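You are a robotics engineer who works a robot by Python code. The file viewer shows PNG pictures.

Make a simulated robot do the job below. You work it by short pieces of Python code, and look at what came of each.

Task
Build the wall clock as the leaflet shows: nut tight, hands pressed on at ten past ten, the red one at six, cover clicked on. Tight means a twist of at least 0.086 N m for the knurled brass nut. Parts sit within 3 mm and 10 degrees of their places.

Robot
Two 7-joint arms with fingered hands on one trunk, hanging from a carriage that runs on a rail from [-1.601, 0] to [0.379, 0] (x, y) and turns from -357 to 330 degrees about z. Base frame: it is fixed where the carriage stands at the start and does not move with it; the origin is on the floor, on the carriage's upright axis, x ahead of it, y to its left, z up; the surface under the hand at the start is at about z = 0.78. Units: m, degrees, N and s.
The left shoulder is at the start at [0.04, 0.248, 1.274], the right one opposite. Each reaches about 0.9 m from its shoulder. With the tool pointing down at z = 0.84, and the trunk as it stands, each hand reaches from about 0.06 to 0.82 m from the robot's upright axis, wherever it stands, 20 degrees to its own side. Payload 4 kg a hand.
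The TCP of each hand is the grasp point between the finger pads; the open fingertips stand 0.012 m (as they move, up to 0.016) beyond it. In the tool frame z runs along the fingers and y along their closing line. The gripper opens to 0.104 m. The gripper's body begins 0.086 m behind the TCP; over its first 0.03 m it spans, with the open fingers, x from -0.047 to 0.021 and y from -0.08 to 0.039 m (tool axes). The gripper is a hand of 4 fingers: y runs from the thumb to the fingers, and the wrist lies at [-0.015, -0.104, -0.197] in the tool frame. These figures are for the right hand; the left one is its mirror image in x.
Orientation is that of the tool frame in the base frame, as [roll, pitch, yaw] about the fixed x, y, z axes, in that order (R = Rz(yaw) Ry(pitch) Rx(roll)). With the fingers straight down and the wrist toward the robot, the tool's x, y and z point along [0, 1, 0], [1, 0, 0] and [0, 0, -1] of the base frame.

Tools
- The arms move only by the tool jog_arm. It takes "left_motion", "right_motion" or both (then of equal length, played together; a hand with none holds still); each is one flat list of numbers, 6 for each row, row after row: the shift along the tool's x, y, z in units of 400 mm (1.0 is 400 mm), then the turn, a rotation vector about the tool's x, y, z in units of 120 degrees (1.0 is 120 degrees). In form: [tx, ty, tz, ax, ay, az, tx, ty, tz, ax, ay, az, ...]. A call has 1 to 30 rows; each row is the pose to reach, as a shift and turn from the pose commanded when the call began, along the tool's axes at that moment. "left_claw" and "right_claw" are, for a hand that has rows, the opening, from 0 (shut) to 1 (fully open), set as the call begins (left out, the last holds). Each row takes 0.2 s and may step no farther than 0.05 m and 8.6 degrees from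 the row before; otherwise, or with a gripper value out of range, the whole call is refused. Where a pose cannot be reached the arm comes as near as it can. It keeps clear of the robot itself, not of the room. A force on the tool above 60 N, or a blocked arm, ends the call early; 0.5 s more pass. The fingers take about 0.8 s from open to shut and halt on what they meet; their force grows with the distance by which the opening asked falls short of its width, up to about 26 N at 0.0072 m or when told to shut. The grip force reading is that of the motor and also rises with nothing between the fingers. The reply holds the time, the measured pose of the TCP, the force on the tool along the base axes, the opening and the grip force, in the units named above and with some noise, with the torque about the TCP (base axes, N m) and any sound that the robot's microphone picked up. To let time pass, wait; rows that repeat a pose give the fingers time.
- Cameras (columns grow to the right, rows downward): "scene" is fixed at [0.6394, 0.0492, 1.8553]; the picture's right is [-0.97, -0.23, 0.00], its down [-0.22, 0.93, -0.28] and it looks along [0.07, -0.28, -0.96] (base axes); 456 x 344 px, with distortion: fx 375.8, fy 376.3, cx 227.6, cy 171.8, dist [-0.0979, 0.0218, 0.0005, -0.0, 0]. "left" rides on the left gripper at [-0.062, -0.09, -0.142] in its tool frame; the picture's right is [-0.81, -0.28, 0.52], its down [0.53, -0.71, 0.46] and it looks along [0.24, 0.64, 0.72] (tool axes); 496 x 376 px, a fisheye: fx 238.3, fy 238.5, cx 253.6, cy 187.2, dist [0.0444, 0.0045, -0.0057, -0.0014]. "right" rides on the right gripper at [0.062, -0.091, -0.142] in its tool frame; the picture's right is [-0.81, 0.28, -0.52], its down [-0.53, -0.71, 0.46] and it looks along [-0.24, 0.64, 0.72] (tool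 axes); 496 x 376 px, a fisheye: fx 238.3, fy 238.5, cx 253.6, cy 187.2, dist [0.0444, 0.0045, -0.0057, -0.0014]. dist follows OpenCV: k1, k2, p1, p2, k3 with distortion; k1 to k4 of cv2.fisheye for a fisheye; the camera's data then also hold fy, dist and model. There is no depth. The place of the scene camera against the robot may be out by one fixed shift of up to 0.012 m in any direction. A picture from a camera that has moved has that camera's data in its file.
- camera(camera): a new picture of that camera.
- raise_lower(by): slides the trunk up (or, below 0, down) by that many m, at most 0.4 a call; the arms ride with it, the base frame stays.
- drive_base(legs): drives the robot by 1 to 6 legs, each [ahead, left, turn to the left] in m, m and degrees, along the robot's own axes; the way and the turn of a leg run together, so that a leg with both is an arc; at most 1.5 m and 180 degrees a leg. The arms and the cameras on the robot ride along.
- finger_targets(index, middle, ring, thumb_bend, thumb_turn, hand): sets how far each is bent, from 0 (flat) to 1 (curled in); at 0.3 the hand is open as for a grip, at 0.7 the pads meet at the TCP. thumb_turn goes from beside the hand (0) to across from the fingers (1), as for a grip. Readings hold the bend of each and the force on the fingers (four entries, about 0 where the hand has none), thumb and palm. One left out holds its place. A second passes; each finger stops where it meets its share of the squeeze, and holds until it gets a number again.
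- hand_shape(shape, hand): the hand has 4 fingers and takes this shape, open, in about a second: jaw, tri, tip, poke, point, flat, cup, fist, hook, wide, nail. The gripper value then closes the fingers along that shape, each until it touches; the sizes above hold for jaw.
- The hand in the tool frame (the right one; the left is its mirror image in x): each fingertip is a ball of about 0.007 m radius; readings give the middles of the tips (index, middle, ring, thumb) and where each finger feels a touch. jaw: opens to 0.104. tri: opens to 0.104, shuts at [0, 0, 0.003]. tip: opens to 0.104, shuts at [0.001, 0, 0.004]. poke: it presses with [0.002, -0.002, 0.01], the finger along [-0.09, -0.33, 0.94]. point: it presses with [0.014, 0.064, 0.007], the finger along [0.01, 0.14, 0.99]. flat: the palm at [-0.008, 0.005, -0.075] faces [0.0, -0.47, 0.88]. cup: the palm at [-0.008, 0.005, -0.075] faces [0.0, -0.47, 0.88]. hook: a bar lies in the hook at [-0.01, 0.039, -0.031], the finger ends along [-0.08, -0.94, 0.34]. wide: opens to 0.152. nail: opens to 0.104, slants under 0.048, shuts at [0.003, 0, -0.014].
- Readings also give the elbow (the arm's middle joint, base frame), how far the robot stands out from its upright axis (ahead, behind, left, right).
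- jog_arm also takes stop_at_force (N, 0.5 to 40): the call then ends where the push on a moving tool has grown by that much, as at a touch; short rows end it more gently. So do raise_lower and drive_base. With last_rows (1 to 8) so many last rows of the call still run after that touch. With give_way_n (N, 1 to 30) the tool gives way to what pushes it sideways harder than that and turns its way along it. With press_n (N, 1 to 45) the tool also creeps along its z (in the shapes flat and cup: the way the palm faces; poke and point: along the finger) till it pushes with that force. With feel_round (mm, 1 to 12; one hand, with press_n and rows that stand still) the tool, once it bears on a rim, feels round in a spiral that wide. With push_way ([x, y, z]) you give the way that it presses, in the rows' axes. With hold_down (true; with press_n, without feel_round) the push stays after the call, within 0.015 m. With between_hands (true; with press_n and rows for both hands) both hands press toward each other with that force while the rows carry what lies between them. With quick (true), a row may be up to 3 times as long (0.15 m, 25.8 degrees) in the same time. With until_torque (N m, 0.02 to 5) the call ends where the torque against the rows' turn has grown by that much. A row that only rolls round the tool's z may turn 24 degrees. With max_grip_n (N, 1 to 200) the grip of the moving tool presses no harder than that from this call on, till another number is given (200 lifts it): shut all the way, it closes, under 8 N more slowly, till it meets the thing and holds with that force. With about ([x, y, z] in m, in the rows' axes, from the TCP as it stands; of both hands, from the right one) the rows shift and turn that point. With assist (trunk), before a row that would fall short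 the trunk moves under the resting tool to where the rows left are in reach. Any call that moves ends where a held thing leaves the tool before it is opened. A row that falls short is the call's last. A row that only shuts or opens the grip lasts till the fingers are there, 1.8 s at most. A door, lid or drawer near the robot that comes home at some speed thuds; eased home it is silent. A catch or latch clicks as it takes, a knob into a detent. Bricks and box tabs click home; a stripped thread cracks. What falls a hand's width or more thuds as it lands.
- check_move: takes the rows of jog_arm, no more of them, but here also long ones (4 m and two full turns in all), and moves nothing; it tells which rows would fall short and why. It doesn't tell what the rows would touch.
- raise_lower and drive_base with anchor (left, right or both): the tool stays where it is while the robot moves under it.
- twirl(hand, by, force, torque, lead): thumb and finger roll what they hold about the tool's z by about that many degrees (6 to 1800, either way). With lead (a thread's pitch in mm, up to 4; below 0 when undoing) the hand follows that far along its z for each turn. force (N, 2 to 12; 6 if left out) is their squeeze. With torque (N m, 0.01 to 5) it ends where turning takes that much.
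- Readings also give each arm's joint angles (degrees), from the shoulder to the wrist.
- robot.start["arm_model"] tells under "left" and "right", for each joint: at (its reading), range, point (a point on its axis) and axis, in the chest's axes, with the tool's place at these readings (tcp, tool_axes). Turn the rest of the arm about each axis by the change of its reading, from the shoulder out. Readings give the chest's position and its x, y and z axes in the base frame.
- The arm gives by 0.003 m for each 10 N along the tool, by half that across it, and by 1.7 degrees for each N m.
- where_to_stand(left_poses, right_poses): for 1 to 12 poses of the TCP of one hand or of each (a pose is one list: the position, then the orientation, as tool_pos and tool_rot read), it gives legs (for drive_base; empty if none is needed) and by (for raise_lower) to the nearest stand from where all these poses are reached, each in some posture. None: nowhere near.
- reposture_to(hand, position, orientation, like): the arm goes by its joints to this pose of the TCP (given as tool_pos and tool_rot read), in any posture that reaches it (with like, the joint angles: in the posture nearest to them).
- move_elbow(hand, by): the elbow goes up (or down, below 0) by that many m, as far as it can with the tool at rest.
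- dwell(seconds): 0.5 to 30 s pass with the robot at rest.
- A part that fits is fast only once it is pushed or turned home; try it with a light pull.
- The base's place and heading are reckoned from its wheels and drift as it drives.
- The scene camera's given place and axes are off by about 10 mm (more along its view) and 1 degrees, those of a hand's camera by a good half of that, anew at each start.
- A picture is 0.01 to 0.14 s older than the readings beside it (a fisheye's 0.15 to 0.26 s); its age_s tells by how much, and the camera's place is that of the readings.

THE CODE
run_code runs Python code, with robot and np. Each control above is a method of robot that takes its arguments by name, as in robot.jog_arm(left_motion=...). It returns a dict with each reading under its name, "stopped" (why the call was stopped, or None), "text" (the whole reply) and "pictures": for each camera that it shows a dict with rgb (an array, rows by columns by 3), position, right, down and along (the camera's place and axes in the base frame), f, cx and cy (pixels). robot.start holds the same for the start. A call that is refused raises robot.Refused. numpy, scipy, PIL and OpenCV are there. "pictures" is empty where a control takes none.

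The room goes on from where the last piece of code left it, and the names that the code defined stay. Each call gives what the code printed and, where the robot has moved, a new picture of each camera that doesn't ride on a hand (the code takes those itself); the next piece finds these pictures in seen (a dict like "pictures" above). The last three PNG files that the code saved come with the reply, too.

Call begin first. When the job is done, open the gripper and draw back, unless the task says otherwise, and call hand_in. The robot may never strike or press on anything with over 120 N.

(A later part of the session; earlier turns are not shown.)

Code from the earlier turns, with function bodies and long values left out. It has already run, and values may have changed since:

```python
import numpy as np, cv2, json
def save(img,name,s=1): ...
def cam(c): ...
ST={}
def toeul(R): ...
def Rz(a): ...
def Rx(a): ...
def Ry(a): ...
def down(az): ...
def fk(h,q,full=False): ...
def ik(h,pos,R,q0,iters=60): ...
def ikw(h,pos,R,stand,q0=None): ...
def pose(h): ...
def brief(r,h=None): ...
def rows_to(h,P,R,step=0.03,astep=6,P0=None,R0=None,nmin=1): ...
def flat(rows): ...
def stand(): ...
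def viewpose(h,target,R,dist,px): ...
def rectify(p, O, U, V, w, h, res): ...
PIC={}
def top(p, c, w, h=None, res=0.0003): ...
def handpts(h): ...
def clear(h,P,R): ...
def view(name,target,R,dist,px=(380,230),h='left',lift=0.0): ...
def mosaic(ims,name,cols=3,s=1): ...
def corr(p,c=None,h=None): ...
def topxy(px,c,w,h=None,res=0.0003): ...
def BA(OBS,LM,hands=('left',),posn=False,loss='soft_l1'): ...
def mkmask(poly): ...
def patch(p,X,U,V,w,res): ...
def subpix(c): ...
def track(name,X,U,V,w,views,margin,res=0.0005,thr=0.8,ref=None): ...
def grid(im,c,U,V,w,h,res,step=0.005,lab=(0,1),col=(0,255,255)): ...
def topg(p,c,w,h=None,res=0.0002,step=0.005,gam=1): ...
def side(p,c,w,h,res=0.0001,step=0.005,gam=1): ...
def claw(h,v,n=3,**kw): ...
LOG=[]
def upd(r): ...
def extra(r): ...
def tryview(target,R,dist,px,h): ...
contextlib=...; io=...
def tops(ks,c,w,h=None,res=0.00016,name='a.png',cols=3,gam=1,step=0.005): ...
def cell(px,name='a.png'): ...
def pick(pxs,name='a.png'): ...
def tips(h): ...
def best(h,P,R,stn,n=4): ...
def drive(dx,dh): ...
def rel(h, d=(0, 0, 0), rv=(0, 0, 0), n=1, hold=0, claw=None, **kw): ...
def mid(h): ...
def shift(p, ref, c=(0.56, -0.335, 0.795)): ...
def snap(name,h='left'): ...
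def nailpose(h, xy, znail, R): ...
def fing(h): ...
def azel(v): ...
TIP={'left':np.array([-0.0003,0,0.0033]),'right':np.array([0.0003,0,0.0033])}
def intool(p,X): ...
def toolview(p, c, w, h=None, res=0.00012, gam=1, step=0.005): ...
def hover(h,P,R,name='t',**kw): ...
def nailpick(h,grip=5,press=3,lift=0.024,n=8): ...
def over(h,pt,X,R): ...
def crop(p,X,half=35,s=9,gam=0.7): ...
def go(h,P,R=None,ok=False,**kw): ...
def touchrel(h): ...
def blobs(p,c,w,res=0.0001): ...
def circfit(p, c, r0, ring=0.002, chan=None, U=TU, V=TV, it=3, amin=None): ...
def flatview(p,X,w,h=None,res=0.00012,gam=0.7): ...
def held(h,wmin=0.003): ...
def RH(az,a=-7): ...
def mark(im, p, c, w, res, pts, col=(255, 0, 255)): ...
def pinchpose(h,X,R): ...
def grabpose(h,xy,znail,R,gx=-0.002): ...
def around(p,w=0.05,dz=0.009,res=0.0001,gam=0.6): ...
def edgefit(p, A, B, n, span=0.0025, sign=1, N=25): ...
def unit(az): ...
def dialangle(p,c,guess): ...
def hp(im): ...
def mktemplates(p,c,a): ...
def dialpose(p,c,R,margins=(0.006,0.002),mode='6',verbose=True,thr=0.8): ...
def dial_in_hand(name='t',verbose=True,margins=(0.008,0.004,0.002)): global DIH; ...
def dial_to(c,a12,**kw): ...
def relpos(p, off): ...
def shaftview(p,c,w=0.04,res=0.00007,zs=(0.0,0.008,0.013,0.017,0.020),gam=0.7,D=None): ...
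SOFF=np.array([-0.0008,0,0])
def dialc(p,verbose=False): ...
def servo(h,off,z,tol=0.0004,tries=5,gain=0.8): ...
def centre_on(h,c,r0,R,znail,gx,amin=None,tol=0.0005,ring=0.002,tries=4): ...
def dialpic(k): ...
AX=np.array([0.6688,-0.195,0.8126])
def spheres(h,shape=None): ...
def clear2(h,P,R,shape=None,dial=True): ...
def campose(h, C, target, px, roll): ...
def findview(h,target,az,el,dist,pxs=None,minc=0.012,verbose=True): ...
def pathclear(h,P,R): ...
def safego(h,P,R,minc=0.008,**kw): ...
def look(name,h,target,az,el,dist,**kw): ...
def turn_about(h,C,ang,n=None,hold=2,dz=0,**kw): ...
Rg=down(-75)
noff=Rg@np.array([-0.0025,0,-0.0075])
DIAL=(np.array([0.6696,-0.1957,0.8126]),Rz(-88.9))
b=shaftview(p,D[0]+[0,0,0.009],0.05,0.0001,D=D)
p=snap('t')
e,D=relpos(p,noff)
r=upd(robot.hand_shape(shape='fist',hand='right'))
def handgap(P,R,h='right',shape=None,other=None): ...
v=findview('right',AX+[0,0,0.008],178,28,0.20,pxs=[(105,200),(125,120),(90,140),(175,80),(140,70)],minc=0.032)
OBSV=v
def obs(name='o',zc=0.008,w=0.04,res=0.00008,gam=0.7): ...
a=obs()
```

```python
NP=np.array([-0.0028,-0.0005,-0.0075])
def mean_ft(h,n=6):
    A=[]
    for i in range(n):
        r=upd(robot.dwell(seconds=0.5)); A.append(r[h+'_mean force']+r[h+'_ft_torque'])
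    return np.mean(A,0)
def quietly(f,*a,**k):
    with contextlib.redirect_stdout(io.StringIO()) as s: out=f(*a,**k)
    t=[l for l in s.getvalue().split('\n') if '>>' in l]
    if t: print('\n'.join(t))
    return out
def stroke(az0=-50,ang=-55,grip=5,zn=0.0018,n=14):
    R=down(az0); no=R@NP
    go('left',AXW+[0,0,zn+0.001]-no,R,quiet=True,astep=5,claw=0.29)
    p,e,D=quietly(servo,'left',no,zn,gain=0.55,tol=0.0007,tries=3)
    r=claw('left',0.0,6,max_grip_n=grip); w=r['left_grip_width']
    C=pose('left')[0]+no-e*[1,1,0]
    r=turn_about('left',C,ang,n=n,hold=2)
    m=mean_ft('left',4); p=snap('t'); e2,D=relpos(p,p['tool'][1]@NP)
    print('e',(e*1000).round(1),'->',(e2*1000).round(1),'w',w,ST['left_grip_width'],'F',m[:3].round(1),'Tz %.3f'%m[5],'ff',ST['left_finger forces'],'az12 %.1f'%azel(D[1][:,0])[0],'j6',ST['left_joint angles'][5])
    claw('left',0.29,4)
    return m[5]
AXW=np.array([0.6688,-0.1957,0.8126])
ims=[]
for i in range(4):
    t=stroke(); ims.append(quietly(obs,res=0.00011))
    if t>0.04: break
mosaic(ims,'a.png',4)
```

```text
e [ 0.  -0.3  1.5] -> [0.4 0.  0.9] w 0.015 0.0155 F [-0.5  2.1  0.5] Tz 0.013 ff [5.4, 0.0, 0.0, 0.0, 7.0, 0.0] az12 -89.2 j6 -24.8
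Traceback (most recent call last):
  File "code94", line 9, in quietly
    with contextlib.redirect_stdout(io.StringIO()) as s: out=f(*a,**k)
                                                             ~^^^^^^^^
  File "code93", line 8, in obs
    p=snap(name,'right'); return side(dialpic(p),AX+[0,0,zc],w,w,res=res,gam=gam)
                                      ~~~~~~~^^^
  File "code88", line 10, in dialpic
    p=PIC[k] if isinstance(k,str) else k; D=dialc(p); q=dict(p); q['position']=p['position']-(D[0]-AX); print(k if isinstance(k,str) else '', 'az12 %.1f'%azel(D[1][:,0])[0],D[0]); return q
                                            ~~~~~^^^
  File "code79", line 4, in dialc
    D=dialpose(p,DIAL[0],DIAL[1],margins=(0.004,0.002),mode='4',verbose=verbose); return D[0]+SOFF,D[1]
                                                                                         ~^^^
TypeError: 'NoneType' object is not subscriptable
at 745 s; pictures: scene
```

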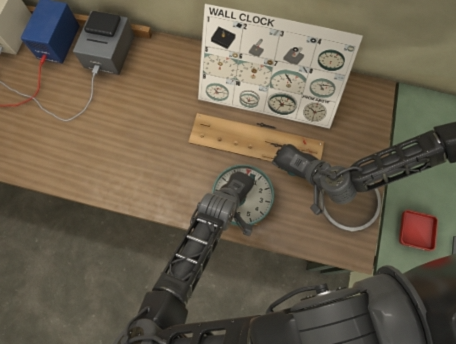

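```python
p=snap('o','right'); OB=dict(p); OB['position']=p['position']-(np.array([0.6682,-0.1964,0.8132])-AX)
def obs(zc=0.008,w=0.04,res=0.00008,gam=0.7,h=None):
    q=dict(OB); q['rgb']=cam('right')['rgb']; return side(q,AX+[0,0,zc],w,h or w,res=res,gam=gam)
ims=[obs(res=0.00011)]
for i in range(7):
    t=stroke(); ims.append(obs(res=0.00011))
    if t>0.035: break
mosaic(ims,'a.png',4)
```

```text
e [0.1 0.3 2.8] -> [2.  0.1 3.2] w 0.0151 0.0154 F [-0.3  0.2  0.7] Tz 0.012 ff [5.2, 0.0, 0.0, 0.0, 5.7, 0.0] az12 -88.9 j6 -24.8
e [ 0.6 -0.2  1.3] -> [ 1.5 -0.   2.6] w 0.0154 0.0087 F [0.6 2.2 5. ] Tz -0.020 ff [6.9, 0.0, 0.1, 0.1, 10.4, 0.1] az12 -89.8 j6 -25.2
e [-0.5 -0.3  1.7] -> [0.6 0.1 2. ] w 0.0146 0.0094 F [-0.4  0.4  0.2] Tz 0.015 ff [9.6, 0.0, 0.1, 0.0, 9.2, 0.0] az12 -90.3 j6 -24.8
e [0.1 0.1 1.6] -> [1.9 0.4 2.6] w 0.0144 0.0087 F [0.1 2.2 3.9] Tz -0.015 ff [8.0, 0.1, 0.0, 0.0, 11.9, 0.1] az12 -89.4 j6 -24.5
e [0.3 0.1 2.8] -> [0.8 0.4 3.4] w 0.015 0.0145 F [-0.6  0.   3.3] Tz 0.002 ff [6.0, 0.0, 0.0, 0.0, 6.2, 0.0] az12 -89.2 j6 -24.4
e [-0.3 -0.2  1.9] -> [0.6 0.3 1.5] w 0.0151 0.0149 F [ 0.1 -0.1  0.8] Tz 0.000 ff [4.5, 0.1, 0.0, 0.1, 4.6, 0.0] az12 -88.9 j6 -23.8
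e [0.1 0.2 2.3] -> [ 1.  -0.3  2.6] w 0.0151 0.0152 F [-1.3 -0.6  0.7] Tz 0.028 ff [5.8, 0.0, 0.1, 0.1, 5.4, 0.0] az12 -88.8 j6 -24.2
at 839 s; pictures: scene, a.png
```

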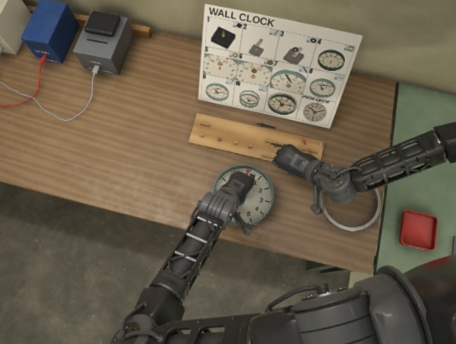

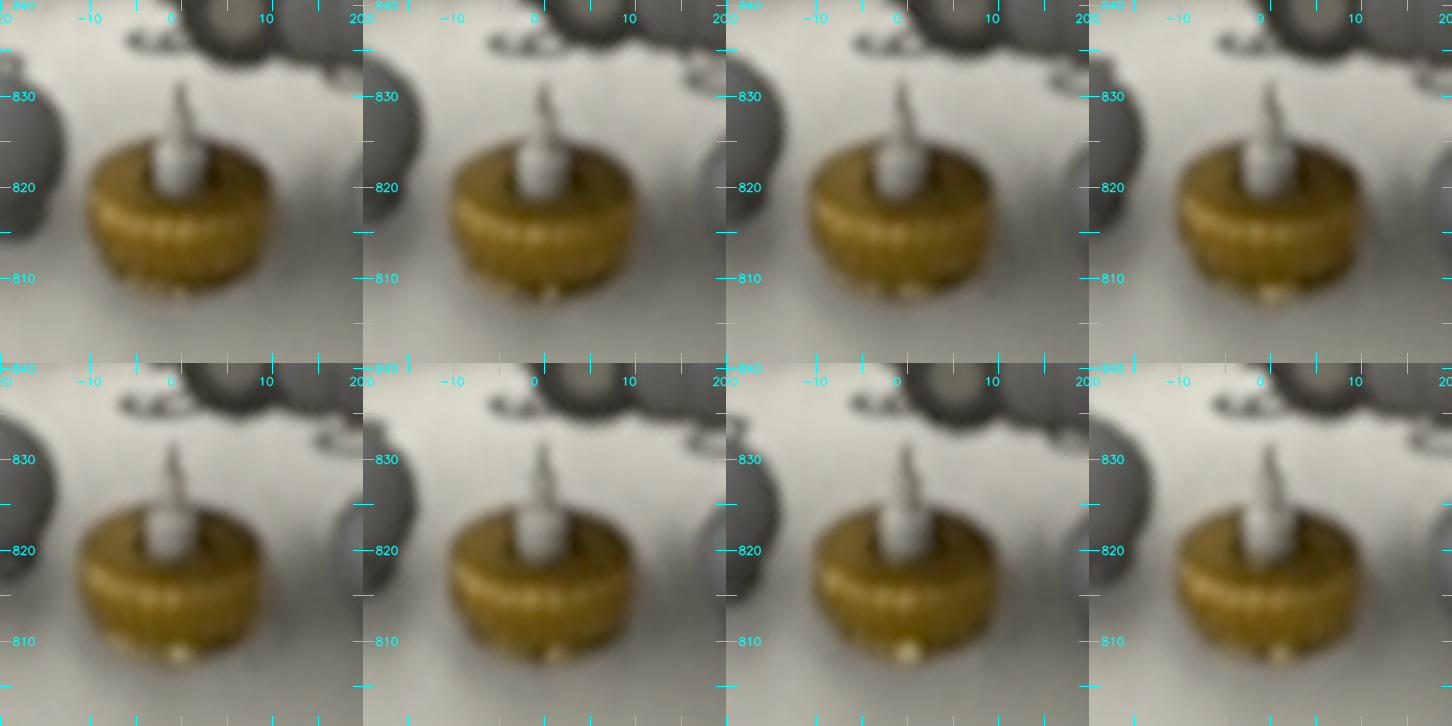

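```python
def stroke(az0=-55,ang=-45,grip=4,zn=0.001,n=14,nm=4):
    R=down(az0); no=R@NP
    go('left',AXW+[0,0,zn+0.0015]-no,R,quiet=True,astep=5,claw=0.27)
    for i in range(5):
        p=snap('t'); e,D=quietly(relpos,p,no)
        if np.hypot(*e[:2])<0.0006 and abs(e[2]-zn)<0.0007: break
        if i<4: rel('left',(-0.55*e[0],-0.55*e[1],0.7*(zn-e[2])),n=2,hold=2)
    r=claw('left',0.0,6,max_grip_n=grip); w=r['left_grip_width']; t0=touchrel('left')
    C=pose('left')[0]+no-e*[1,1,0]
    r=turn_about('left',C,ang,n=n,hold=2)
    m=mean_ft('left',nm); p=snap('t'); e2,D=relpos(p,p['tool'][1]@NP)
    ft=np.array(ST['left_fingertips'])[[0,3]]*1000
    print('e',(e*1000).round(1),'->',(e2*1000).round(1),'w',w,ST['left_grip_width'],'F',m[:3].round(1),'Tz %.3f'%m[5],'ff',ST['left_finger forces'][0],ST['left_finger forces'][4],'az12 %.1f'%azel(D[1][:,0])[0],'\n     touch',t0,touchrel('left'),'tips',ft.round(1).tolist())
    claw('left',0.27,4)
    return m[5]
ims=[]
for i in range(8):
    t=stroke(); ims.append(obs(res=0.00011))
    if t>0.035: break
mosaic(ims,'a.png',4)
```

```text
e [0.2 0.1 1.3] -> [ 1.4 -0.2  1.6] w 0.0163 0.0153 F [-0.5  0.1  0.5] Tz 0.010 ff 4.2 4.4 az12 -89.6 
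     touch [[-0.8, -4.5, 0.4], [-0.8, 6.6, -0.1]] [[-0.1, -5.7, -0.5], [-0.3, 6.4, 0.4]] tips [[-2.2, 14.7, -12.5], [-2.6, -18.1, -14.8]]
e [0.2 0.  1.7] -> [0.7 0.  2.2] w 0.0157 0.0152 F [-0.3  1.5  1. ] Tz -0.018 ff 3.4 4.9 az12 -89.0 
     touch [[-0.4, -3.7, 1.5], [-0.1, 4.6, 2.6]] [[0.9, -4.8, 1.5], [1.1, 6.6, 2.8]] tips [[-2.7, 13.8, -14.5], [-4.1, -17.3, -15.2]]
e [-0.6 -0.   1.1] -> [-0.2  0.6  1.7] w 0.0154 0.0161 F [-0.2  0.   0.2] Tz 0.025 ff 3.3 3.0 az12 -89.6 
     touch [[0.7, -4.6, -0.2], [1.2, 6.5, 0.9]] [[1.0, -6.0, 0.0], [-1.6, 5.8, 1.4]] tips [[-2.6, 14.7, -13.0], [-1.5, -17.1, -14.5]]
e [0.5 0.2 1.4] -> [ 1.5 -0.3  1.9] w 0.0167 0.0163 F [-0.1  0.3 -0. ] Tz -0.010 ff 3.7 4.1 az12 -89.2 
     touch [[-1.5, -6.2, 0.6], [-0.1, 6.4, 1.4]] [[0.1, -5.9, 2.5], [-0.2, 6.7, 1.8]] tips [[-2.8, 14.6, -14.7], [-3.1, -17.5, -15.1]]
e [0.5 0.2 1.2] -> [ 1.8 -1.1  0.9] w 0.0172 0.017 F [-0.4 -0.3  1.4] Tz 0.007 ff 3.0 2.7 az12 -90.4 
     touch [[-1.3, -6.1, 0.3], [-0.1, 6.1, 3.4]] [[1.6, -5.0, 0.5], [-0.8, 5.3, 1.0]] tips [[-4.2, 13.0, -14.0], [-2.1, -17.5, -15.1]]
e [-0.2 -0.1  1.1] -> [-1.4  1.2  1.4] w 0.0158 0.0091 F [-3.2  2.3  4. ] Tz 0.007 ff 6.5 8.4 az12 -89.9 
     touch [[-0.1, -5.5, -0.1], [2.0, 5.2, 2.8]] [[0.3, -0.6, 1.5], [1.4, 2.9, 3.5]] tips [[-4.0, 9.4, -13.9], [-4.4, -13.3, -16.2]]
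e [ 0.3 -0.2  1.3] -> [ 2.2 -0.7  1.9] w 0.0161 0.0139 F [0.1 1.4 1.9] Tz -0.025 ff 4.2 5.6 az12 -91.4 
     touch [[0.5, -5.1, 2.1], [1.5, 6.3, 3.4]] [[3.2, -4.7, 5.4], [-3.9, 4.5, 6.7]] tips [[-3.5, 12.8, -12.9], [-3.5, -16.8, -14.7]]
e [0.5 0.1 1.5] -> [1.2 0.4 1.9] w 0.0154 0.0159 F [-0.1  0.3  2.6] Tz -0.007 ff 4.7 5.1 az12 -91.5 
     touch [[1.9, -4.7, 2.8], [-1.1, 5.3, 2.9]] [[0.5, -4.8, 4.3], [0.5, 7.2, 1.9]] tips [[-2.8, 13.8, -14.9], [-2.3, -17.9, -15.3]]
at 944 s; pictures: scene, a.png
```

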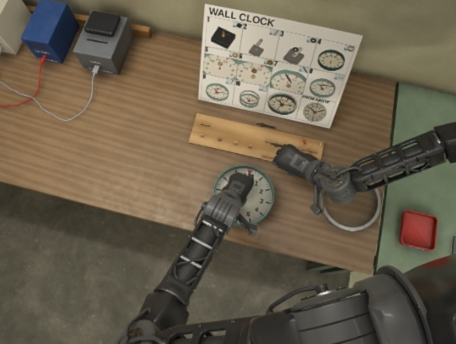

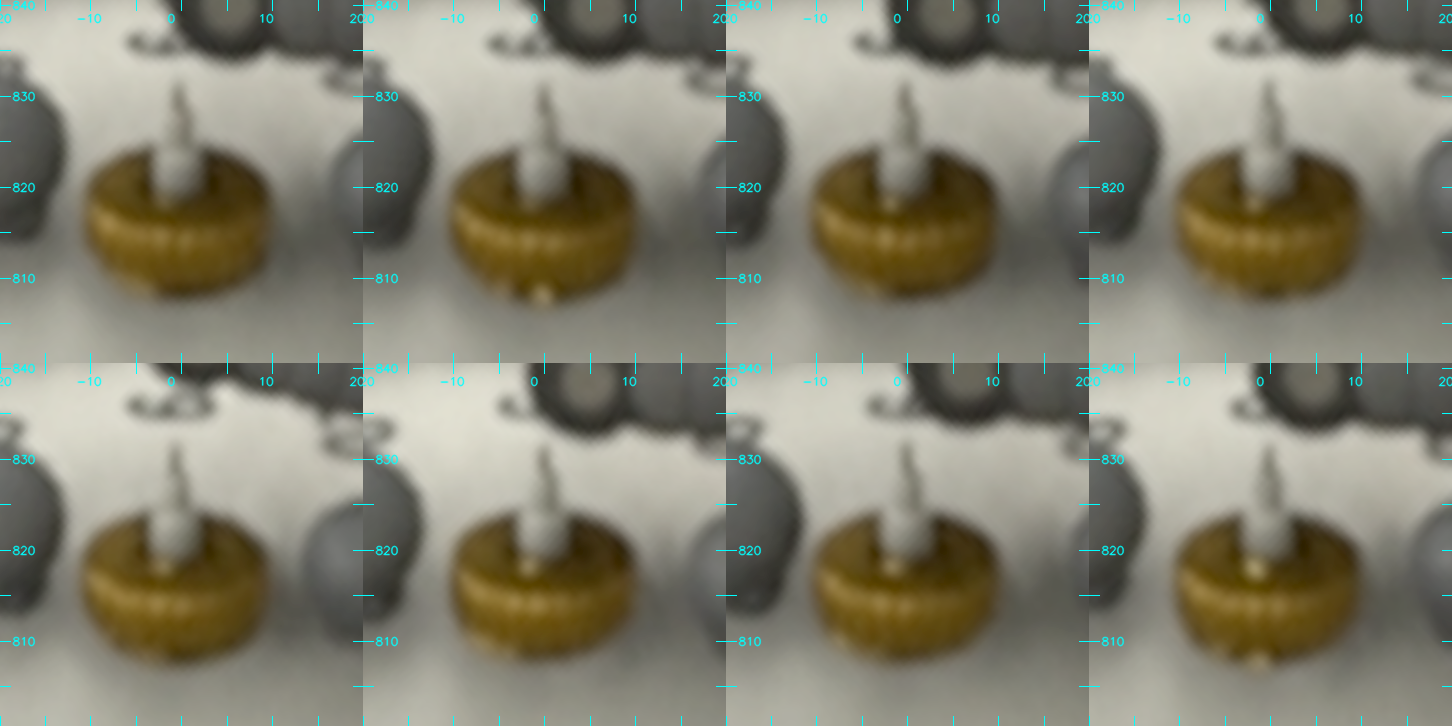

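```python
A=[]
for i in range(20):
    r=upd(robot.dwell(seconds=0.5)); A.append(r['left_ft_torque'])
print('free',np.mean(A,0),np.std(A,0))
ims=[]
for i in range(4):
    t=stroke(grip=5,nm=10,ang=-40,zn=0.0008); ims.append(obs(res=0.00011))
    if t>0.03: break
mosaic(ims,'a.png',4)
```

```text
free [-0.002   0.      0.0015] [0.0204 0.0148 0.0131]
dial: only 0
Traceback (most recent call last):
  File "code97", line 8, in <module>
    t=stroke(grip=5,nm=10,ang=-40,zn=0.0008); ims.append(obs(res=0.00011))
  File "code96", line 12, in stroke
    m=mean_ft('left',nm); p=snap('t'); e2,D=relpos(p,p['tool'][1]@NP)
                                            ~~~~~~^^^^^^^^^^^^^^^^^^^
  File "code78", line 8, in relpos
    D=dialc(p); return p['tool'][0]+off-D[0],D
  File "code79", line 4, in dialc
    D=dialpose(p,DIAL[0],DIAL[1],margins=(0.004,0.002),mode='4',verbose=verbose); return D[0]+SOFF,D[1]
                                                                                         ~^^^
TypeError: 'NoneType' object is not subscriptable
at 969 s; pictures: scene
```

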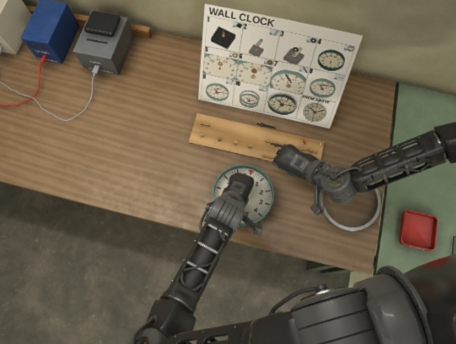

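```python
fing('left'); print(np.mean([l['left_ft_torque'] for l in LOG[-10:]],0))
def dialc(p,verbose=False):
    global DIAL
    a0=azel(DIAL[1][:,0])[0]
    for da in [0,-4,4,-8,8,-12,12,-16,16,-20,20,-24,24,-28,-32,-36,-40]:
        with contextlib.redirect_stdout(io.StringIO()) as s: D=dialpose(p,DIAL[0],Rz(a0+da),margins=(0.004,0.002),mode='4')
        if D is not None and float(s.getvalue().split('rms ')[1].split()[0])<0.6 and (da==0 or int(s.getvalue().split()[2])>=6):
            if verbose: print(s.getvalue().strip())
            DIAL=(DIAL[0],D[1]); return D[0]+SOFF,D[1]
    raise RuntimeError('dial not found')
p=snap('t'); save(p['rgb'],'a.png',2); D=dialc(p,True); save(obs(),'b.png')
```

```text
left w 0.0085 gf 5.4 ff [9.5, 0.0, 0.0, 0.0, 7.6, 0.1] tips [[-0.0035, 0.0099, -0.0128], [-0.0038, -0.0139, -0.0146]] touch [[-0.0031, 0.008, -0.0102], None, None, [-0.0027, -0.0114, -0.012]] F [-4.49, 1.62, 3.92] pos [0.6688, -0.1972, 0.8074]
[ 0.007 -0.05   0.025]
dial n 13 rms 0.24 c [ 0.6688 -0.1965  0.8116] az12 -95.1 normal tilt(deg) [0. 0.]
at 969 s; pictures: a.png, b.png
```

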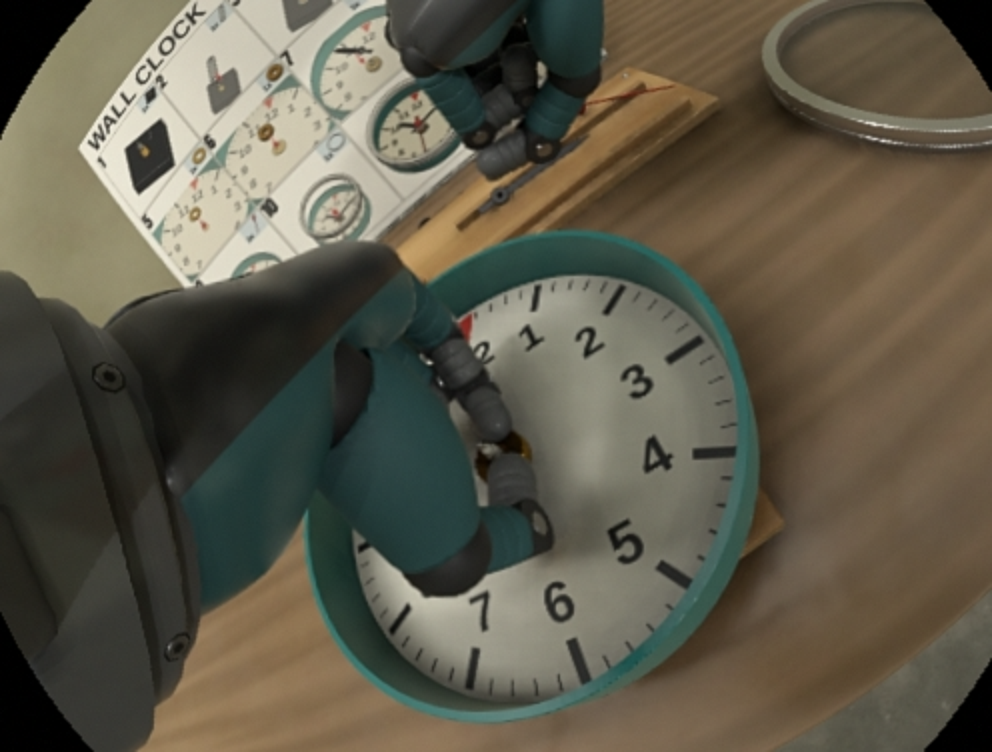

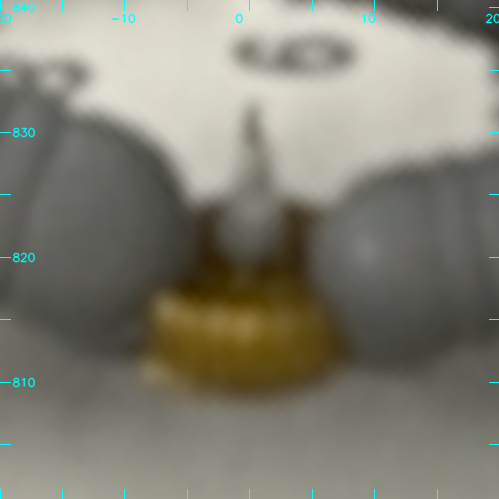

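```python
claw('left',0.28,5); rel('left',(0,0,0.02),n=4); save(obs(),'b.png')
_sph=spheres
def spheres(h,shape=None):
    shape=shape or ST[h+'_shape']
    if shape!='tip': return _sph(h,shape)
    L=_sph(h,'nail')[:7].copy(); s=1 if h=='right' else -1
    E=np.array([(0,-0.008,0.003,0.008),(0,-0.026,-0.016,0.009),(0,0.008,0.003,0.008),(0,0.024,-0.008,0.008),(0.002,0.04,-0.03,0.009),(-0.01,0.032,-0.033,0.009),(-0.026,0.03,-0.036,0.009),(-0.026,0.003,-0.036,0.008)]); E[:,0]*=s
    return np.vstack([L,E])
for azc in [180,-165,-150,-135]:
  for lean in [10,25]:
    R=down(azc+180)@Rx(-lean); G=AXW+0.0835*unit(azc)+[0,0,0.0175]; P=G-R@TIP['right']
    q,e,m,el=ikw('right',P,R,stand(),ST['right_joint angles'])
    print(azc,lean,round(e,4),round(m),[handgap(P,R,shape='tip',other=(AXW+[0,0,-0.006],down(a))) for a in (-50,-70,-90,-110)])
```

```text
180 10 0.0 33 [-0.008, 0.022, 0.023, 0.022]
180 25 0.0 37 [0.001, 0.031, 0.032, 0.031]
-165 10 0.0 32 [0.018, 0.023, 0.022, 0.021]
-165 25 0.0 37 [0.025, 0.032, 0.031, 0.03]
-150 10 0.0 14 [0.022, 0.023, 0.022, 0.016]
-150 25 0.0 33 [0.032, 0.032, 0.031, 0.024]
-135 10 0.0 21 [0.023, 0.022, 0.018, 0.007]
-135 25 0.0 24 [0.032, 0.031, 0.028, 0.01]
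at 973 s; pictures: scene, b.png
```

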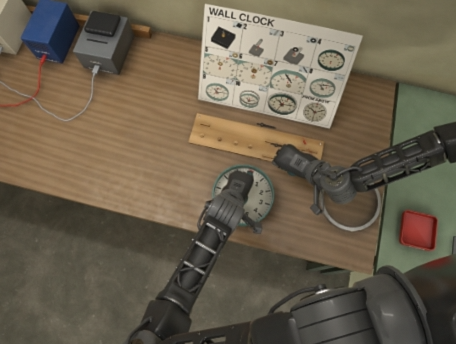

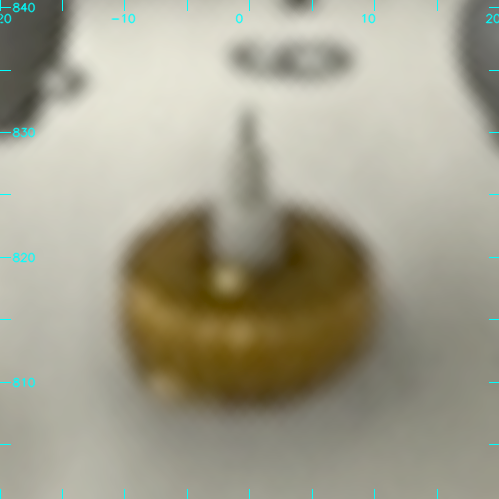

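```python
azc=-162; Rr=down(azc+180)@Rx(-12); G=AXW+0.0835*unit(azc)+[0,0,0.0175]; Pr=G-Rr@TIP['right']
P0,R0=pose('right'); go('right',P0+[-0.02,0,0.06],R0,quiet=True)
go('right',Pr+[-0.01,0,0.06],Rr,quiet=True)
r=upd(robot.hand_shape(shape='tip',hand='right'))
p=hover('right',Pr+[0,0,0.022],Rr,claw=0.2); D=dialc(p,True); print(ST['right_joint angles'])
d=D[0]-SOFF+0.0835*unit(azc)+[0,0,0.0175]-Rr@TIP['right']-p['tool'][0]; print(d)
r=rel('right',d,n=10,stop_at_force=3); fing('right')
r=claw('right',0.0,8,max_grip_n=6); fing('right')
p=snap('t','left'); D=dialc(p,True)
r=turn_about('right',D[0],-88.5-azel(D[1][:,0])[0],n=8); fing('right')
p=snap('t','left'); D=dialc(p,True)
p=snap('t','right'); save(p['rgb'],'a.png',2)
```

```text
dial n 5 rms 0.23 c [ 0.6719 -0.1956  0.8113] az12 -94.3 normal tilt(deg) [0. 0.]
[65.1, 5.8, -120.6, 84.9, 16.7, -13.5, 55.3]
[ 0.0038  0.0001 -0.0229]
   right w 0.0182 gf 0.1 ff [0.0, 0.0, 0.0, 0.0, 0.0, 0.1] tips [[-0.0004, 0.016, 0.0036], [0.0002, -0.0179, 0.0031]] touch None F [0.3, -0.1, -0.6] pos [0.5922, -0.2222, 0.8317]
   right w 0.0007 gf 6.0 ff [0.1, 0.0, 0.0, 0.0, 0.0, 0.1] tips [[0.0022, 0.002, 0.0033], [-0.0001, -0.0071, 0.0002]] touch None F [-1.2, -0.15, 2.74] pos [0.5927, -0.2227, 0.8326]
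dial n 14 rms 0.30 c [ 0.6696 -0.1952  0.8118] az12 -91.2 normal tilt(deg) [0. 0.]
   right w 0.0005 gf 6.1 ff [0.0, 0.0, 0.1, 0.1, 0.1, 0.0] tips [[0.0022, 0.002, 0.0033], [-0.0007, -0.0057, 0.0012]] touch None F [-1.07, 0.02, 2.76] pos [0.5939, -0.2269, 0.8313]
dial n 13 rms 0.36 c [ 0.6693 -0.1957  0.8119] az12 -88.8 normal tilt(deg) [0. 0.]
at 987 s; pictures: scene, a.png
```

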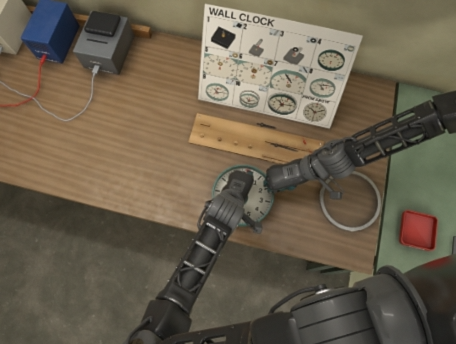

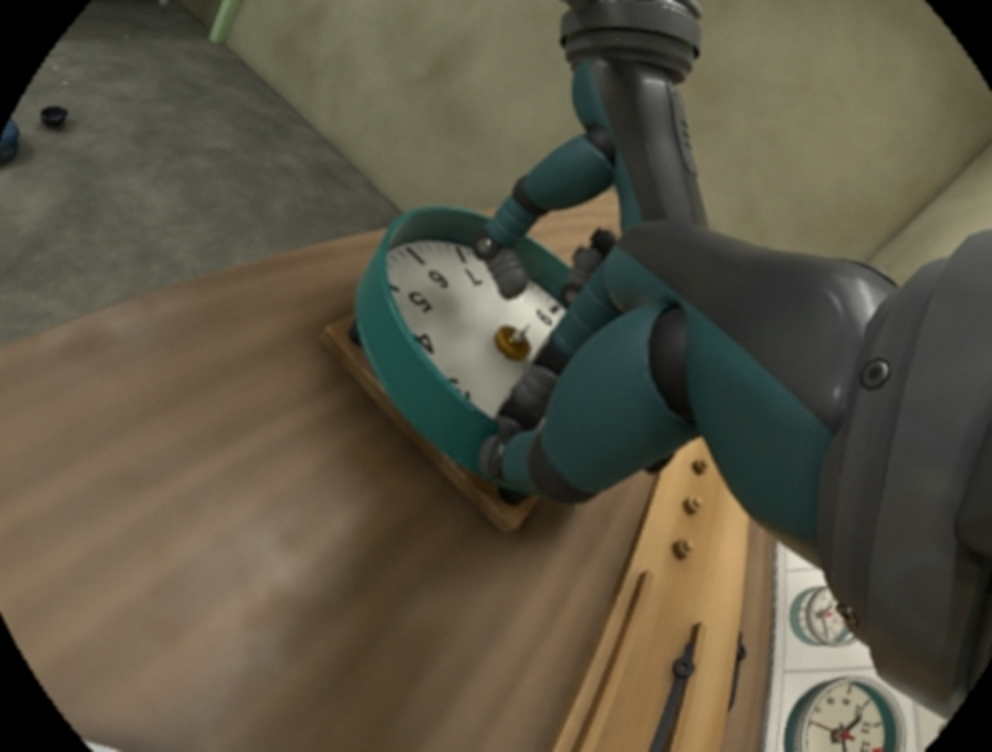

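```python
p=snap('t'); dialpose(p,*DIAL)
r=rel('right',(-0.0003,0,0.0008),n=2,hold=4); fing('right')
p=snap('t'); dialpose(p,*DIAL)
AXW=np.array([0.6692,-0.1957,0.8122])
def mean_ft(h,n=6):
    A=[];B=[]; o='right' if h=='left' else 'left'
    for i in range(n):
        r=upd(robot.dwell(seconds=0.5)); A.append(r[h+'_mean force']+r[h+'_ft_torque']); B.append(r[o+'_mean force']+r[o+'_ft_torque'])
    ST['other_ft']=np.mean(B,0)
    return np.mean(A,0)
for i in range(3):
    t=stroke(az0=-60,ang=-35,grip=4,nm=12,zn=0.0008); print('     right',ST['other_ft'].round(3))
    if t>0.03: break
```

```text
dial n 13 rms 0.24 c [ 0.6689 -0.1959  0.8125] az12 -88.9 normal tilt(deg) [-0.79 -0.13]
   right w 0.0006 gf 5.0 ff [2.0, 0.1, 0.0, 0.0, 0.9, 0.0] tips [[0.0022, 0.002, 0.0033], [-0.0002, -0.0076, 0.0012]] touch [[0.0021, 0.0001, 0.0033], None, None, [0.0008, -0.0034, 0.0024]] F [-0.38, 0.13, 2.25] pos [0.5939, -0.2256, 0.8313]
dial n 13 rms 0.24 c [ 0.6691 -0.1956  0.8126] az12 -88.6 normal tilt(deg) [-0.99 -0.04]
e [ 0.4 -0.3  1.1] -> [2.1 0.5 6.1] w 0.0103 0.0068 F [ 1.8  4.4 12.9] Tz -0.028 ff 9.8 0.0 az12 -86.6 
     touch [None, None] [[-0.1, -5.3, 5.8], None] tips [[-5.8, 7.4, -15.4], [-2.5, -15.2, -13.7]]
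     right [-0.946 -0.811  0.607 -0.011  0.016 -0.008]
e [0.5 0.2 0.2] -> [1.6 0.9 0.6] w 0.0138 0.0108 F [1.4 1.9 9.6] Tz -0.003 ff 6.3 7.4 az12 -89.0 
     touch [[-0.3, -3.2, 5.4], [1.8, 5.1, 7.3]] [[-0.8, -3.1, 6.0], [1.3, 3.8, 1.7]] tips [[-3.1, 11.9, -13.6], [-3.3, -14.8, -15.8]]
     right [-3.171 -0.535  5.63  -0.022  0.029  0.012]
e [0.3 0.5 0.6] -> [ 0.9 -0.6  2.2] w 0.0091 0.0101 F [2.6 2.4 5.1] Tz 0.004 ff 0.0 0.0 az12 -88.7 
     touch [None, None] [None, None] tips [[-3.9, 12.1, -13.7], [-2.2, -14.0, -14.8]]
     right [-4.238 -0.652  4.41   0.012 -0.007  0.13 ]
at 1059 s; pictures: scene
```

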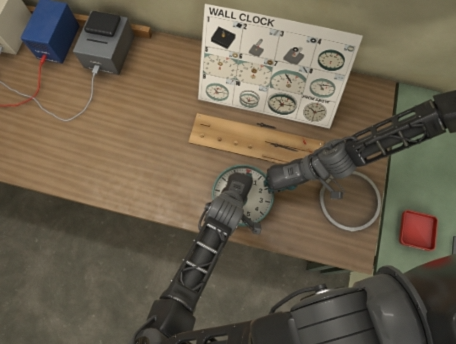

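```python
m=mean_ft('left',6); print(m,ST['other_ft']); fing('left'); fing('right')
a=snap('ta'); b=snap('tb','right'); print(dialpose(a,*DIAL)[0])
mosaic([crop(a,AXW+[0,0,0.006],45,7),crop(b,AXW+[0,0,0.006],45,7)],'a.png',2)
for l in LOG[-140:]:
    if 'reach' in l['text'] or l['stopped']: print(l['t'],l['stopped'],[x for x in l['text'].split('\n') if 'reach' in x])
for l in LOG[-75:-45]: print(l['t'],l['left_tool_pos'],l['left_tool_rot'][2],l['left_grip_width'],l['left_finger_force'],l['left_finger forces'],l['left_contact_force'],l['right_contact_force'])
```

```text
[-0.0267 -0.0183 -0.0483  0.0183  0.      0.0117] [-2.2733 -0.2367  7.4283  0.0167 -0.005   0.0417]
   left w 0.0281 gf 0.1 ff [0.0, 0.1, 0.1, 0.0, 0.1, 0.0] tips [[-0.0018, 0.021, -0.0131], [-0.0014, -0.0212, -0.0147]] touch None F [-0.03, -0.13, 0.06] pos [0.6722, -0.1979, 0.8072]
   right w 0.0 gf 6.1 ff [0.0, 0.0, 0.0, 0.1, 0.1, 0.1] tips [[0.0032, 0.0019, 0.0039], [0.0002, -0.0057, 0.0011]] touch None F [-3.12, -0.98, 8.92] pos [0.5929, -0.2268, 0.8337]
dial n 13 rms 0.31 c [ 0.6699 -0.1962  0.813 ] az12 -88.9 normal tilt(deg) [-1.07  0.06]
[ 0.6699 -0.1962  0.813 ]
968.4 [0.6688, -0.1972, 0.8074] -5.2 0.0085 4.8 [9.7, 0.1, 0.0, 0.0, 7.4, 0.0] [-4.3, 2.2, 3.9] [-0.2, 0.3, 0.0]
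968.9 [0.6688, -0.1972, 0.8074] -5.2 0.0085 5.4 [9.5, 0.0, 0.0, 0.0, 7.6, 0.1] [-3.8, 1.6, 4.3] [-0.5, -0.4, -0.7]
971.5 [0.6693, -0.1972, 0.8079] -5.2 0.0301 0.0 [0.1, 0.1, 0.0, 0.0, 0.1, 0.0] [0.7, -0.7, 0.2] [0.7, -0.3, -0.4]
972.7 [0.6714, -0.196, 0.826] -5.2 0.0301 0.1 [0.0, 0.0, 0.0, 0.0, 0.1, 0.0] [-1.2, 0.9, 0.8] [-0.7, 0.2, 0.8]
973.7 [0.6714, -0.1959, 0.826] -5.2 0.0301 0.0 [0.1, 0.0, 0.0, 0.1, 0.1, 0.1] [-0.1, 0.1, 0.7] [-0.1, 0.1, 0.4]
975.5 [0.6713, -0.1962, 0.826] -5.2 0.0301 0.1 [0.1, 0.1, 0.0, 0.0, 0.0, 0.0] [0.5, -0.6, -0.4] [-0.3, 0.1, -1.2]
976.4 [0.6714, -0.1962, 0.826] -5.2 0.0301 0.0 [0.1, 0.1, 0.1, 0.0, 0.1, 0.0] [-0.1, 0.8, 0.0] [-1.2, -0.2, 0.3]
977.4 [0.6713, -0.1962, 0.826] -5.2 0.0301 0.1 [0.0, 0.1, 0.0, 0.0, 0.0, 0.0] [0.7, -0.1, 0.5] [-0.5, 0.0, -0.3]
978.0 [0.6713, -0.1962, 0.826] -5.2 0.0301 0.2 [0.1, 0.0, 0.1, 0.0, 0.0, 0.0] [-0.6, -0.1, 0.3] [0.0, -0.8, -0.6]
980.4 [0.6715, -0.196, 0.826] -5.2 0.0301 0.0 [0.0, 0.1, 0.0, 0.1, 0.1, 0.1] [-0.5, 0.4, 0.6] [0.3, -0.1, -0.6]
983.5 [0.6712, -0.1964, 0.8259] -5.2 0.0301 0.1 [0.0, 0.0, 0.0, 0.0, 0.0, 0.0] [0.0, -0.2, -0.1] [-2.2, -0.1, 6.2]
986.5 [0.6714, -0.1964, 0.826] -5.2 0.0301 0.2 [0.1, 0.1, 0.0, 0.0, 0.1, 0.1] [-0.6, -0.7, 0.4] [-2.5, -0.6, 3.2]
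992.2 [0.6714, -0.1965, 0.8261] -5.2 0.0301 0.0 [0.0, 0.0, 0.1, 0.0, 0.0, 0.0] [-1.0, -0.3, 0.1] [-0.3, 1.1, 1.0]
994.8 [0.6711, -0.1959, 0.8052] 30.0 0.0279 0.1 [0.0, 0.0, 0.0, 0.1, 0.0, 0.0] [0.6, -0.2, 0.4] [-1.5, -0.3, 4.2]
996.2 [0.6716, -0.196, 0.8051] 29.9 0.0285 0.0 [0.0, 0.0, 0.0, 0.0, 0.0, 0.1] [1.0, 0.6, 0.5] [-6.1, -1.4, 7.0]
997.6 [0.6715, -0.1961, 0.8051] 29.9 0.0285 0.1 [0.1, 0.0, 0.0, 0.0, 0.0, 0.0] [1.7, 0.3, 1.6] [-1.6, -1.2, 4.3]
1000.2 [0.6707, -0.1956, 0.8062] 29.9 0.0103 4.5 [0.0, 0.0, 0.1, 0.1, 0.0, 0.1] [0.7, 0.1, 0.6] [-6.2, -1.6, 6.5]
1003.6 [0.6741, -0.197, 0.8112] -5.0 0.0069 4.6 [10.4, 0.1, 0.1, 0.0, 0.0, 0.0] [1.5, 3.8, 12.0] [-0.4, -0.3, 2.7]
1004.1 [0.6741, -0.1969, 0.8113] -5.0 0.007 4.2 [10.5, 0.1, 0.1, 0.1, 0.1, 0.1] [1.8, 4.2, 13.2] [-0.5, -0.5, 2.0]
1004.6 [0.6741, -0.1968, 0.8113] -5.1 0.007 4.0 [10.7, 0.0, 0.0, 0.1, 0.1, 0.0] [1.4, 4.0, 13.1] [-0.3, -0.8, 0.3]
1005.1 [0.6741, -0.1968, 0.8113] -5.0 0.007 4.0 [10.4, 0.0, 0.0, 0.1, 0.0, 0.1] [1.9, 5.7, 12.1] [-0.6, -1.0, 1.6]
1005.6 [0.674, -0.1968, 0.8113] -5.1 0.007 4.1 [10.5, 0.0, 0.0, 0.1, 0.0, 0.0] [1.2, 4.2, 13.9] [-2.2, -0.5, 0.1]
1006.2 [0.674, -0.1967, 0.8113] -5.1 0.007 4.3 [10.3, 0.1, 0.1, 0.0, 0.1, 0.0] [2.5, 4.4, 13.9] [-0.7, -1.1, -0.6]
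1006.7 [0.674, -0.1967, 0.8113] -5.1 0.0067 4.3 [10.2, 0.0, 0.0, 0.0, 0.1, 0.0] [1.8, 4.6, 12.3] [-0.6, -1.4, 0.0]
1007.2 [0.674, -0.1967, 0.8113] -5.1 0.0067 4.3 [10.1, 0.0, 0.0, 0.0, 0.1, 0.0] [2.4, 4.8, 13.5] [-0.7, 0.2, -0.1]
1007.7 [0.674, -0.1966, 0.8113] -5.1 0.0067 3.9 [10.0, 0.0, 0.0, 0.1, 0.0, 0.1] [1.5, 4.6, 13.0] [-0.8, -0.9, -0.4]
1008.2 [0.674, -0.1966, 0.8113] -5.1 0.0068 3.6 [9.9, 0.1, 0.0, 0.0, 0.0, 0.0] [2.5, 3.8, 12.2] [-0.1, -1.3, -0.2]
1008.7 [0.674, -0.1966, 0.8113] -5.1 0.0068 3.5 [9.9, 0.1, 0.0, 0.1, 0.0, 0.0] [2.5, 5.0, 13.4] [-0.5, -0.6, -0.7]
1009.2 [0.674, -0.1966, 0.8113] -5.1 0.0068 4.5 [9.7, 0.0, 0.1, 0.0, 0.1, 0.1] [2.0, 4.5, 13.0] [-1.4, -0.1, 0.7]
1009.7 [0.674, -0.1966, 0.8113] -5.1 0.0068 4.2 [9.8, 0.0, 0.0, 0.1, 0.0, 0.0] [2.7, 5.6, 14.0] [-0.9, -1.2, 0.4]
at 1066 s; pictures: scene, a.png
```

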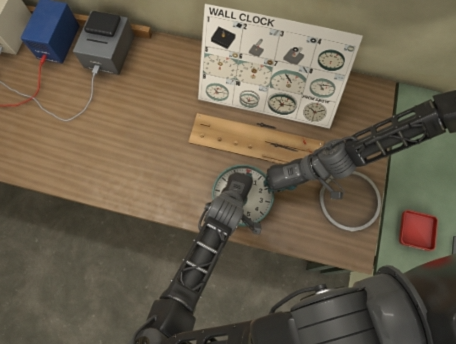

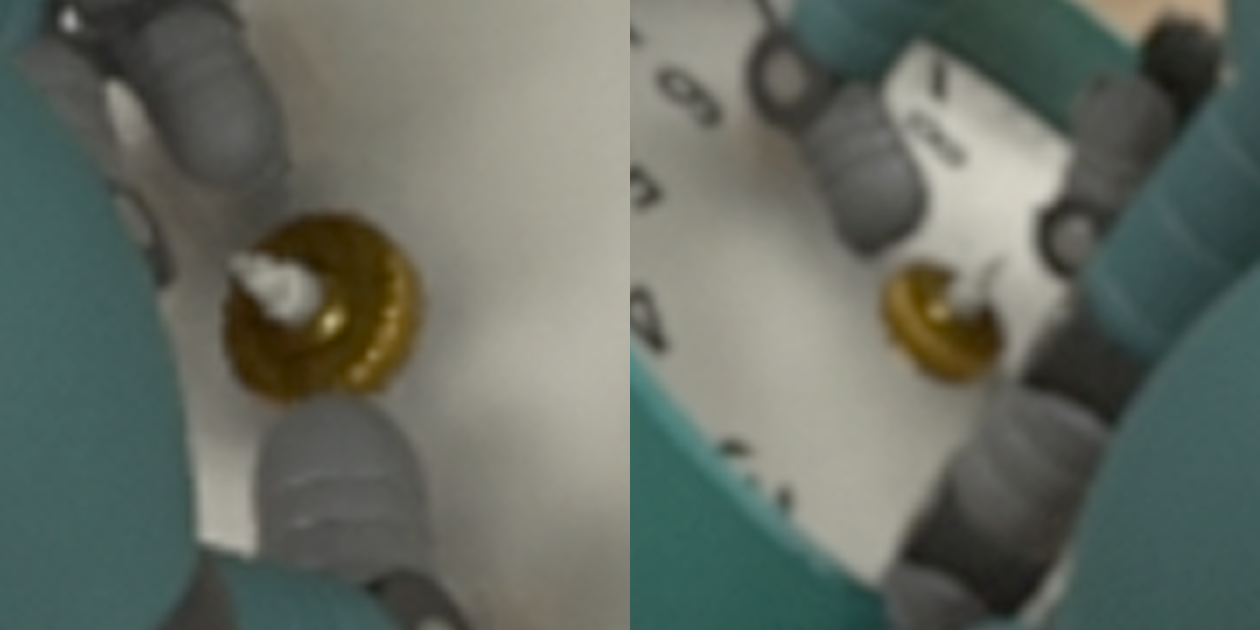

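```python
r=claw('right',0.2,6); fing('right')
r=rel('right',(-0.003,0,0.05),n=6)
r=upd(robot.hand_shape(shape='fist',hand='right'))
go('right',OBSV[0]+[-0.01,0,0.05],OBSV[1],quiet=True); go('right',OBSV[0],OBSV[1],quiet=True,step=0.015)
rel('left',(0,0,0.05),n=5,hold=2)
for i in range(3):
    upd(robot.dwell(seconds=0.6)); p=snap('t'); D=dialpose(p,*DIAL)
p=snap('o','right'); OB=dialpic(p); save(obs(),'a.png')
```

```text
right w 0.0217 gf 0.1 ff [0.1, 0.0, 0.0, 0.1, 0.0, 0.1] tips [[0.0, 0.0167, 0.0035], [0.0, -0.0175, 0.0028]] touch None F [-0.28, 0.11, 1.05] pos [0.5924, -0.2276, 0.8316]
dial n 18 rms 0.14 c [ 0.6698 -0.1956  0.8124] az12 -87.6 normal tilt(deg) [-0.58 -0.04]
dial n 18 rms 0.14 c [ 0.6698 -0.1956  0.8124] az12 -87.6 normal tilt(deg) [-0.6  -0.03]
dial n 18 rms 0.14 c [ 0.6698 -0.1956  0.8125] az12 -87.7 normal tilt(deg) [-0.6  -0.04]
 az12 -87.5 [ 0.6684 -0.1961  0.8134]
at 1082 s; pictures: scene, a.png
```

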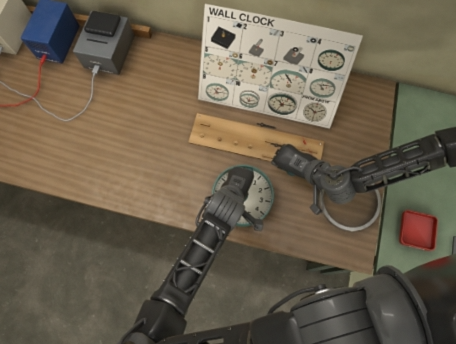

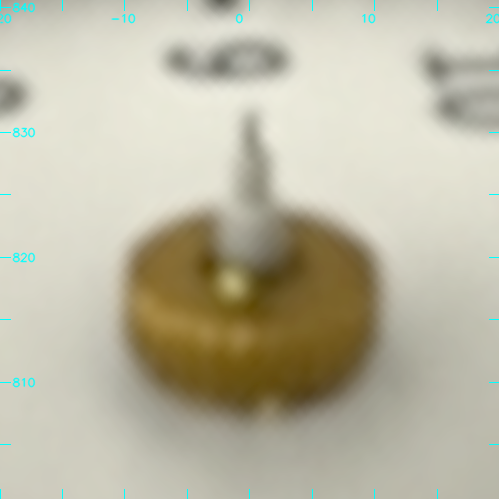

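```python
AXW=np.array([0.6692,-0.1957,0.8124]); DIAL=(np.array([0.6698,-0.1957,0.8125]),DIAL[1])
go('left',AXW+[0,0,0.02]-down(-55)@NP,down(-55),quiet=True)
ims=[]
for i in range(4):
    t=stroke(az0=-55,ang=-40,grip=6,nm=10,zn=0.003); ims.append(obs(res=0.00011))
    if t>0.035: break
mosaic(ims,'a.png',4)
```

```text
e [ 0.3 -0.2  2.6] -> [0.9 0.3 3.8] w 0.0153 0.015 F [-0.6  2.2  4. ] Tz 0.011 ff 6.7 8.7 az12 -91.9 
     touch [[-0.4, -4.9, 3.2], [-0.6, 5.1, 4.9]] [[0.9, -4.3, 3.5], [-2.0, 5.9, 4.8]] tips [[-3.4, 14.5, -12.9], [-2.5, -16.2, -14.7]]
e [-0.3  0.3  3.6] -> [1.  0.1 3.5] w 0.0151 0.0154 F [-1.3  2.   3.9] Tz 0.024 ff 7.0 9.2 az12 -97.5 
     touch [[0.9, -3.7, 3.0], [1.3, 6.3, 5.2]] [[1.4, -5.7, 4.6], [-1.1, 6.5, 4.8]] tips [[-3.4, 14.8, -13.4], [-3.3, -17.2, -15.1]]
e [-0.2  0.4  3.6] -> [0.8 0.5 4.6] w 0.016 0.0163 F [-0.1 -0.5  3. ] Tz 0.043 ff 7.7 6.4 az12 -104.1 
     touch [[0.4, -5.0, 5.8], [1.1, 6.7, 5.1]] [[-0.1, -4.3, 4.2], [1.3, 5.0, 5.8]] tips [[-2.3, 14.4, -13.8], [-2.6, -15.8, -15.1]]
at 1128 s; pictures: scene, a.png
```

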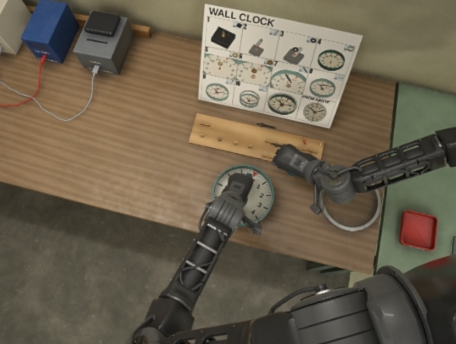

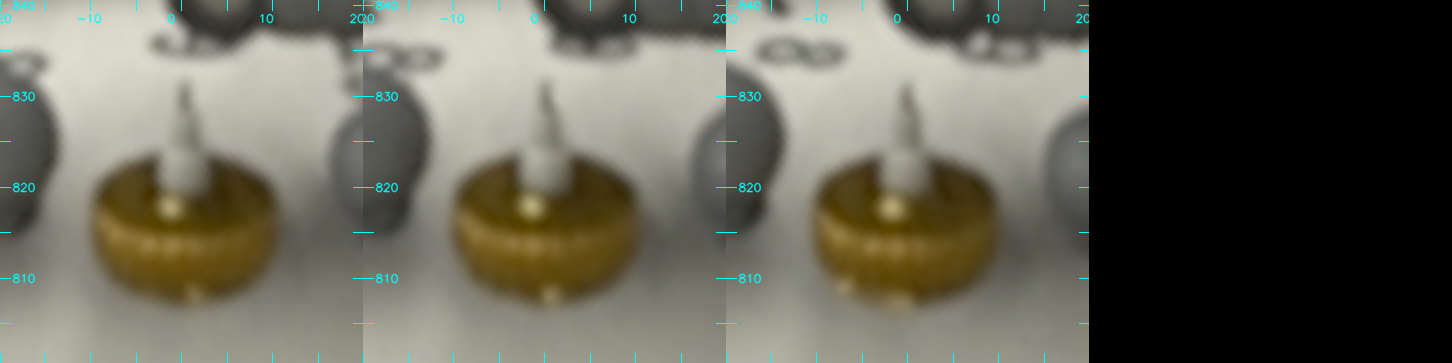

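```python
rel('left',(0,0,0.025),n=4)
azc=-172; Rr=down(azc+180)@Rx(-4); G=np.array([0.6692,-0.1959,0.8124])+0.0835*unit(azc)+[0,0,0.0185]; Pr=G-Rr@TIP['right']
print(handgap(Pr,Rr,shape='tip'))
P0,R0=pose('right'); go('right',P0+[-0.02,0,0.06],R0,quiet=True)
go('right',Pr+[-0.015,0,0.06],Rr,quiet=True)
r=upd(robot.hand_shape(shape='tip',hand='right'))
p=hover('right',Pr+[0,0,0.02],Rr,claw=0.16,fix=1); print(ST['right_joint angles'])
d=Pr-p['tool'][0]; print(d)
r=rel('right',d,n=10,stop_at_force=3); fing('right'); p=snap('t','right'); print(Pr-p['tool'][0])
r=claw('right',0.0,10,max_grip_n=2.5); fing('right')
for i in range(4): upd(robot.dwell(seconds=0.6)); fing('right')
p=snap('t','left'); D=dialc(p,True)
```

```text
0.034
[58.7, 4.7, -112.5, 87.0, 25.8, -32.7, 46.6]
[-0.0018  0.0004 -0.019 ]
   right w 0.0142 gf 0.1 ff [0.1, 0.0, 0.0, 0.1, 0.0, 0.0] tips [[-0.0001, 0.0157, 0.0041], [-0.0002, -0.0161, 0.003]] touch None F [0.0, -0.5, -0.4] pos [0.5856, -0.2078, 0.8358]
[-0.0002 -0.0006 -0.002 ]
   right w 0.0002 gf 2.8 ff [0.1, 0.0, 0.0, 0.0, 0.1, 0.0] tips [[0.0021, 0.0035, 0.0038], [0.0, -0.0048, 0.0028]] touch None F [-0.17, 0.23, 1.25] pos [0.5853, -0.2077, 0.8359]
   right w 0.0002 gf 2.5 ff [0.0, 0.1, 0.0, 0.0, 0.0, 0.0] tips [[0.0021, 0.0035, 0.0038], [0.0, -0.0048, 0.0028]] touch None F [0.28, 0.21, -0.2] pos [0.5853, -0.2077, 0.8359]
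   right w 0.0002 gf 2.6 ff [0.1, 0.0, 0.1, 0.0, 0.0, 0.1] tips [[0.0021, 0.0035, 0.0038], [0.0, -0.0048, 0.0028]] touch None F [-0.03, -0.2, 0.01] pos [0.5853, -0.2077, 0.8359]
   right w 0.0002 gf 2.4 ff [0.0, 0.0, 0.0, 0.0, 0.0, 0.0] tips [[0.0021, 0.0035, 0.0038], [0.0, -0.0048, 0.0028]] touch None F [-0.2, 0.45, 0.11] pos [0.5853, -0.2077, 0.8359]
   right w 0.0002 gf 2.3 ff [0.0, 0.0, 0.0, 0.0, 0.1, 0.1] tips [[0.0021, 0.0035, 0.0038], [0.0, -0.0048, 0.0028]] touch None F [0.22, -0.02, -0.09] pos [0.5853, -0.2077, 0.8359]
Traceback (most recent call last):
  File "code105", line 13, in <module>
    p=snap('t','left'); D=dialc(p,True)
                          ~~~~~^^^^^^^^
  File "code98", line 11, in dialc
    raise RuntimeError('dial not found')
RuntimeError: dial not found
at 1142 s; pictures: scene
```

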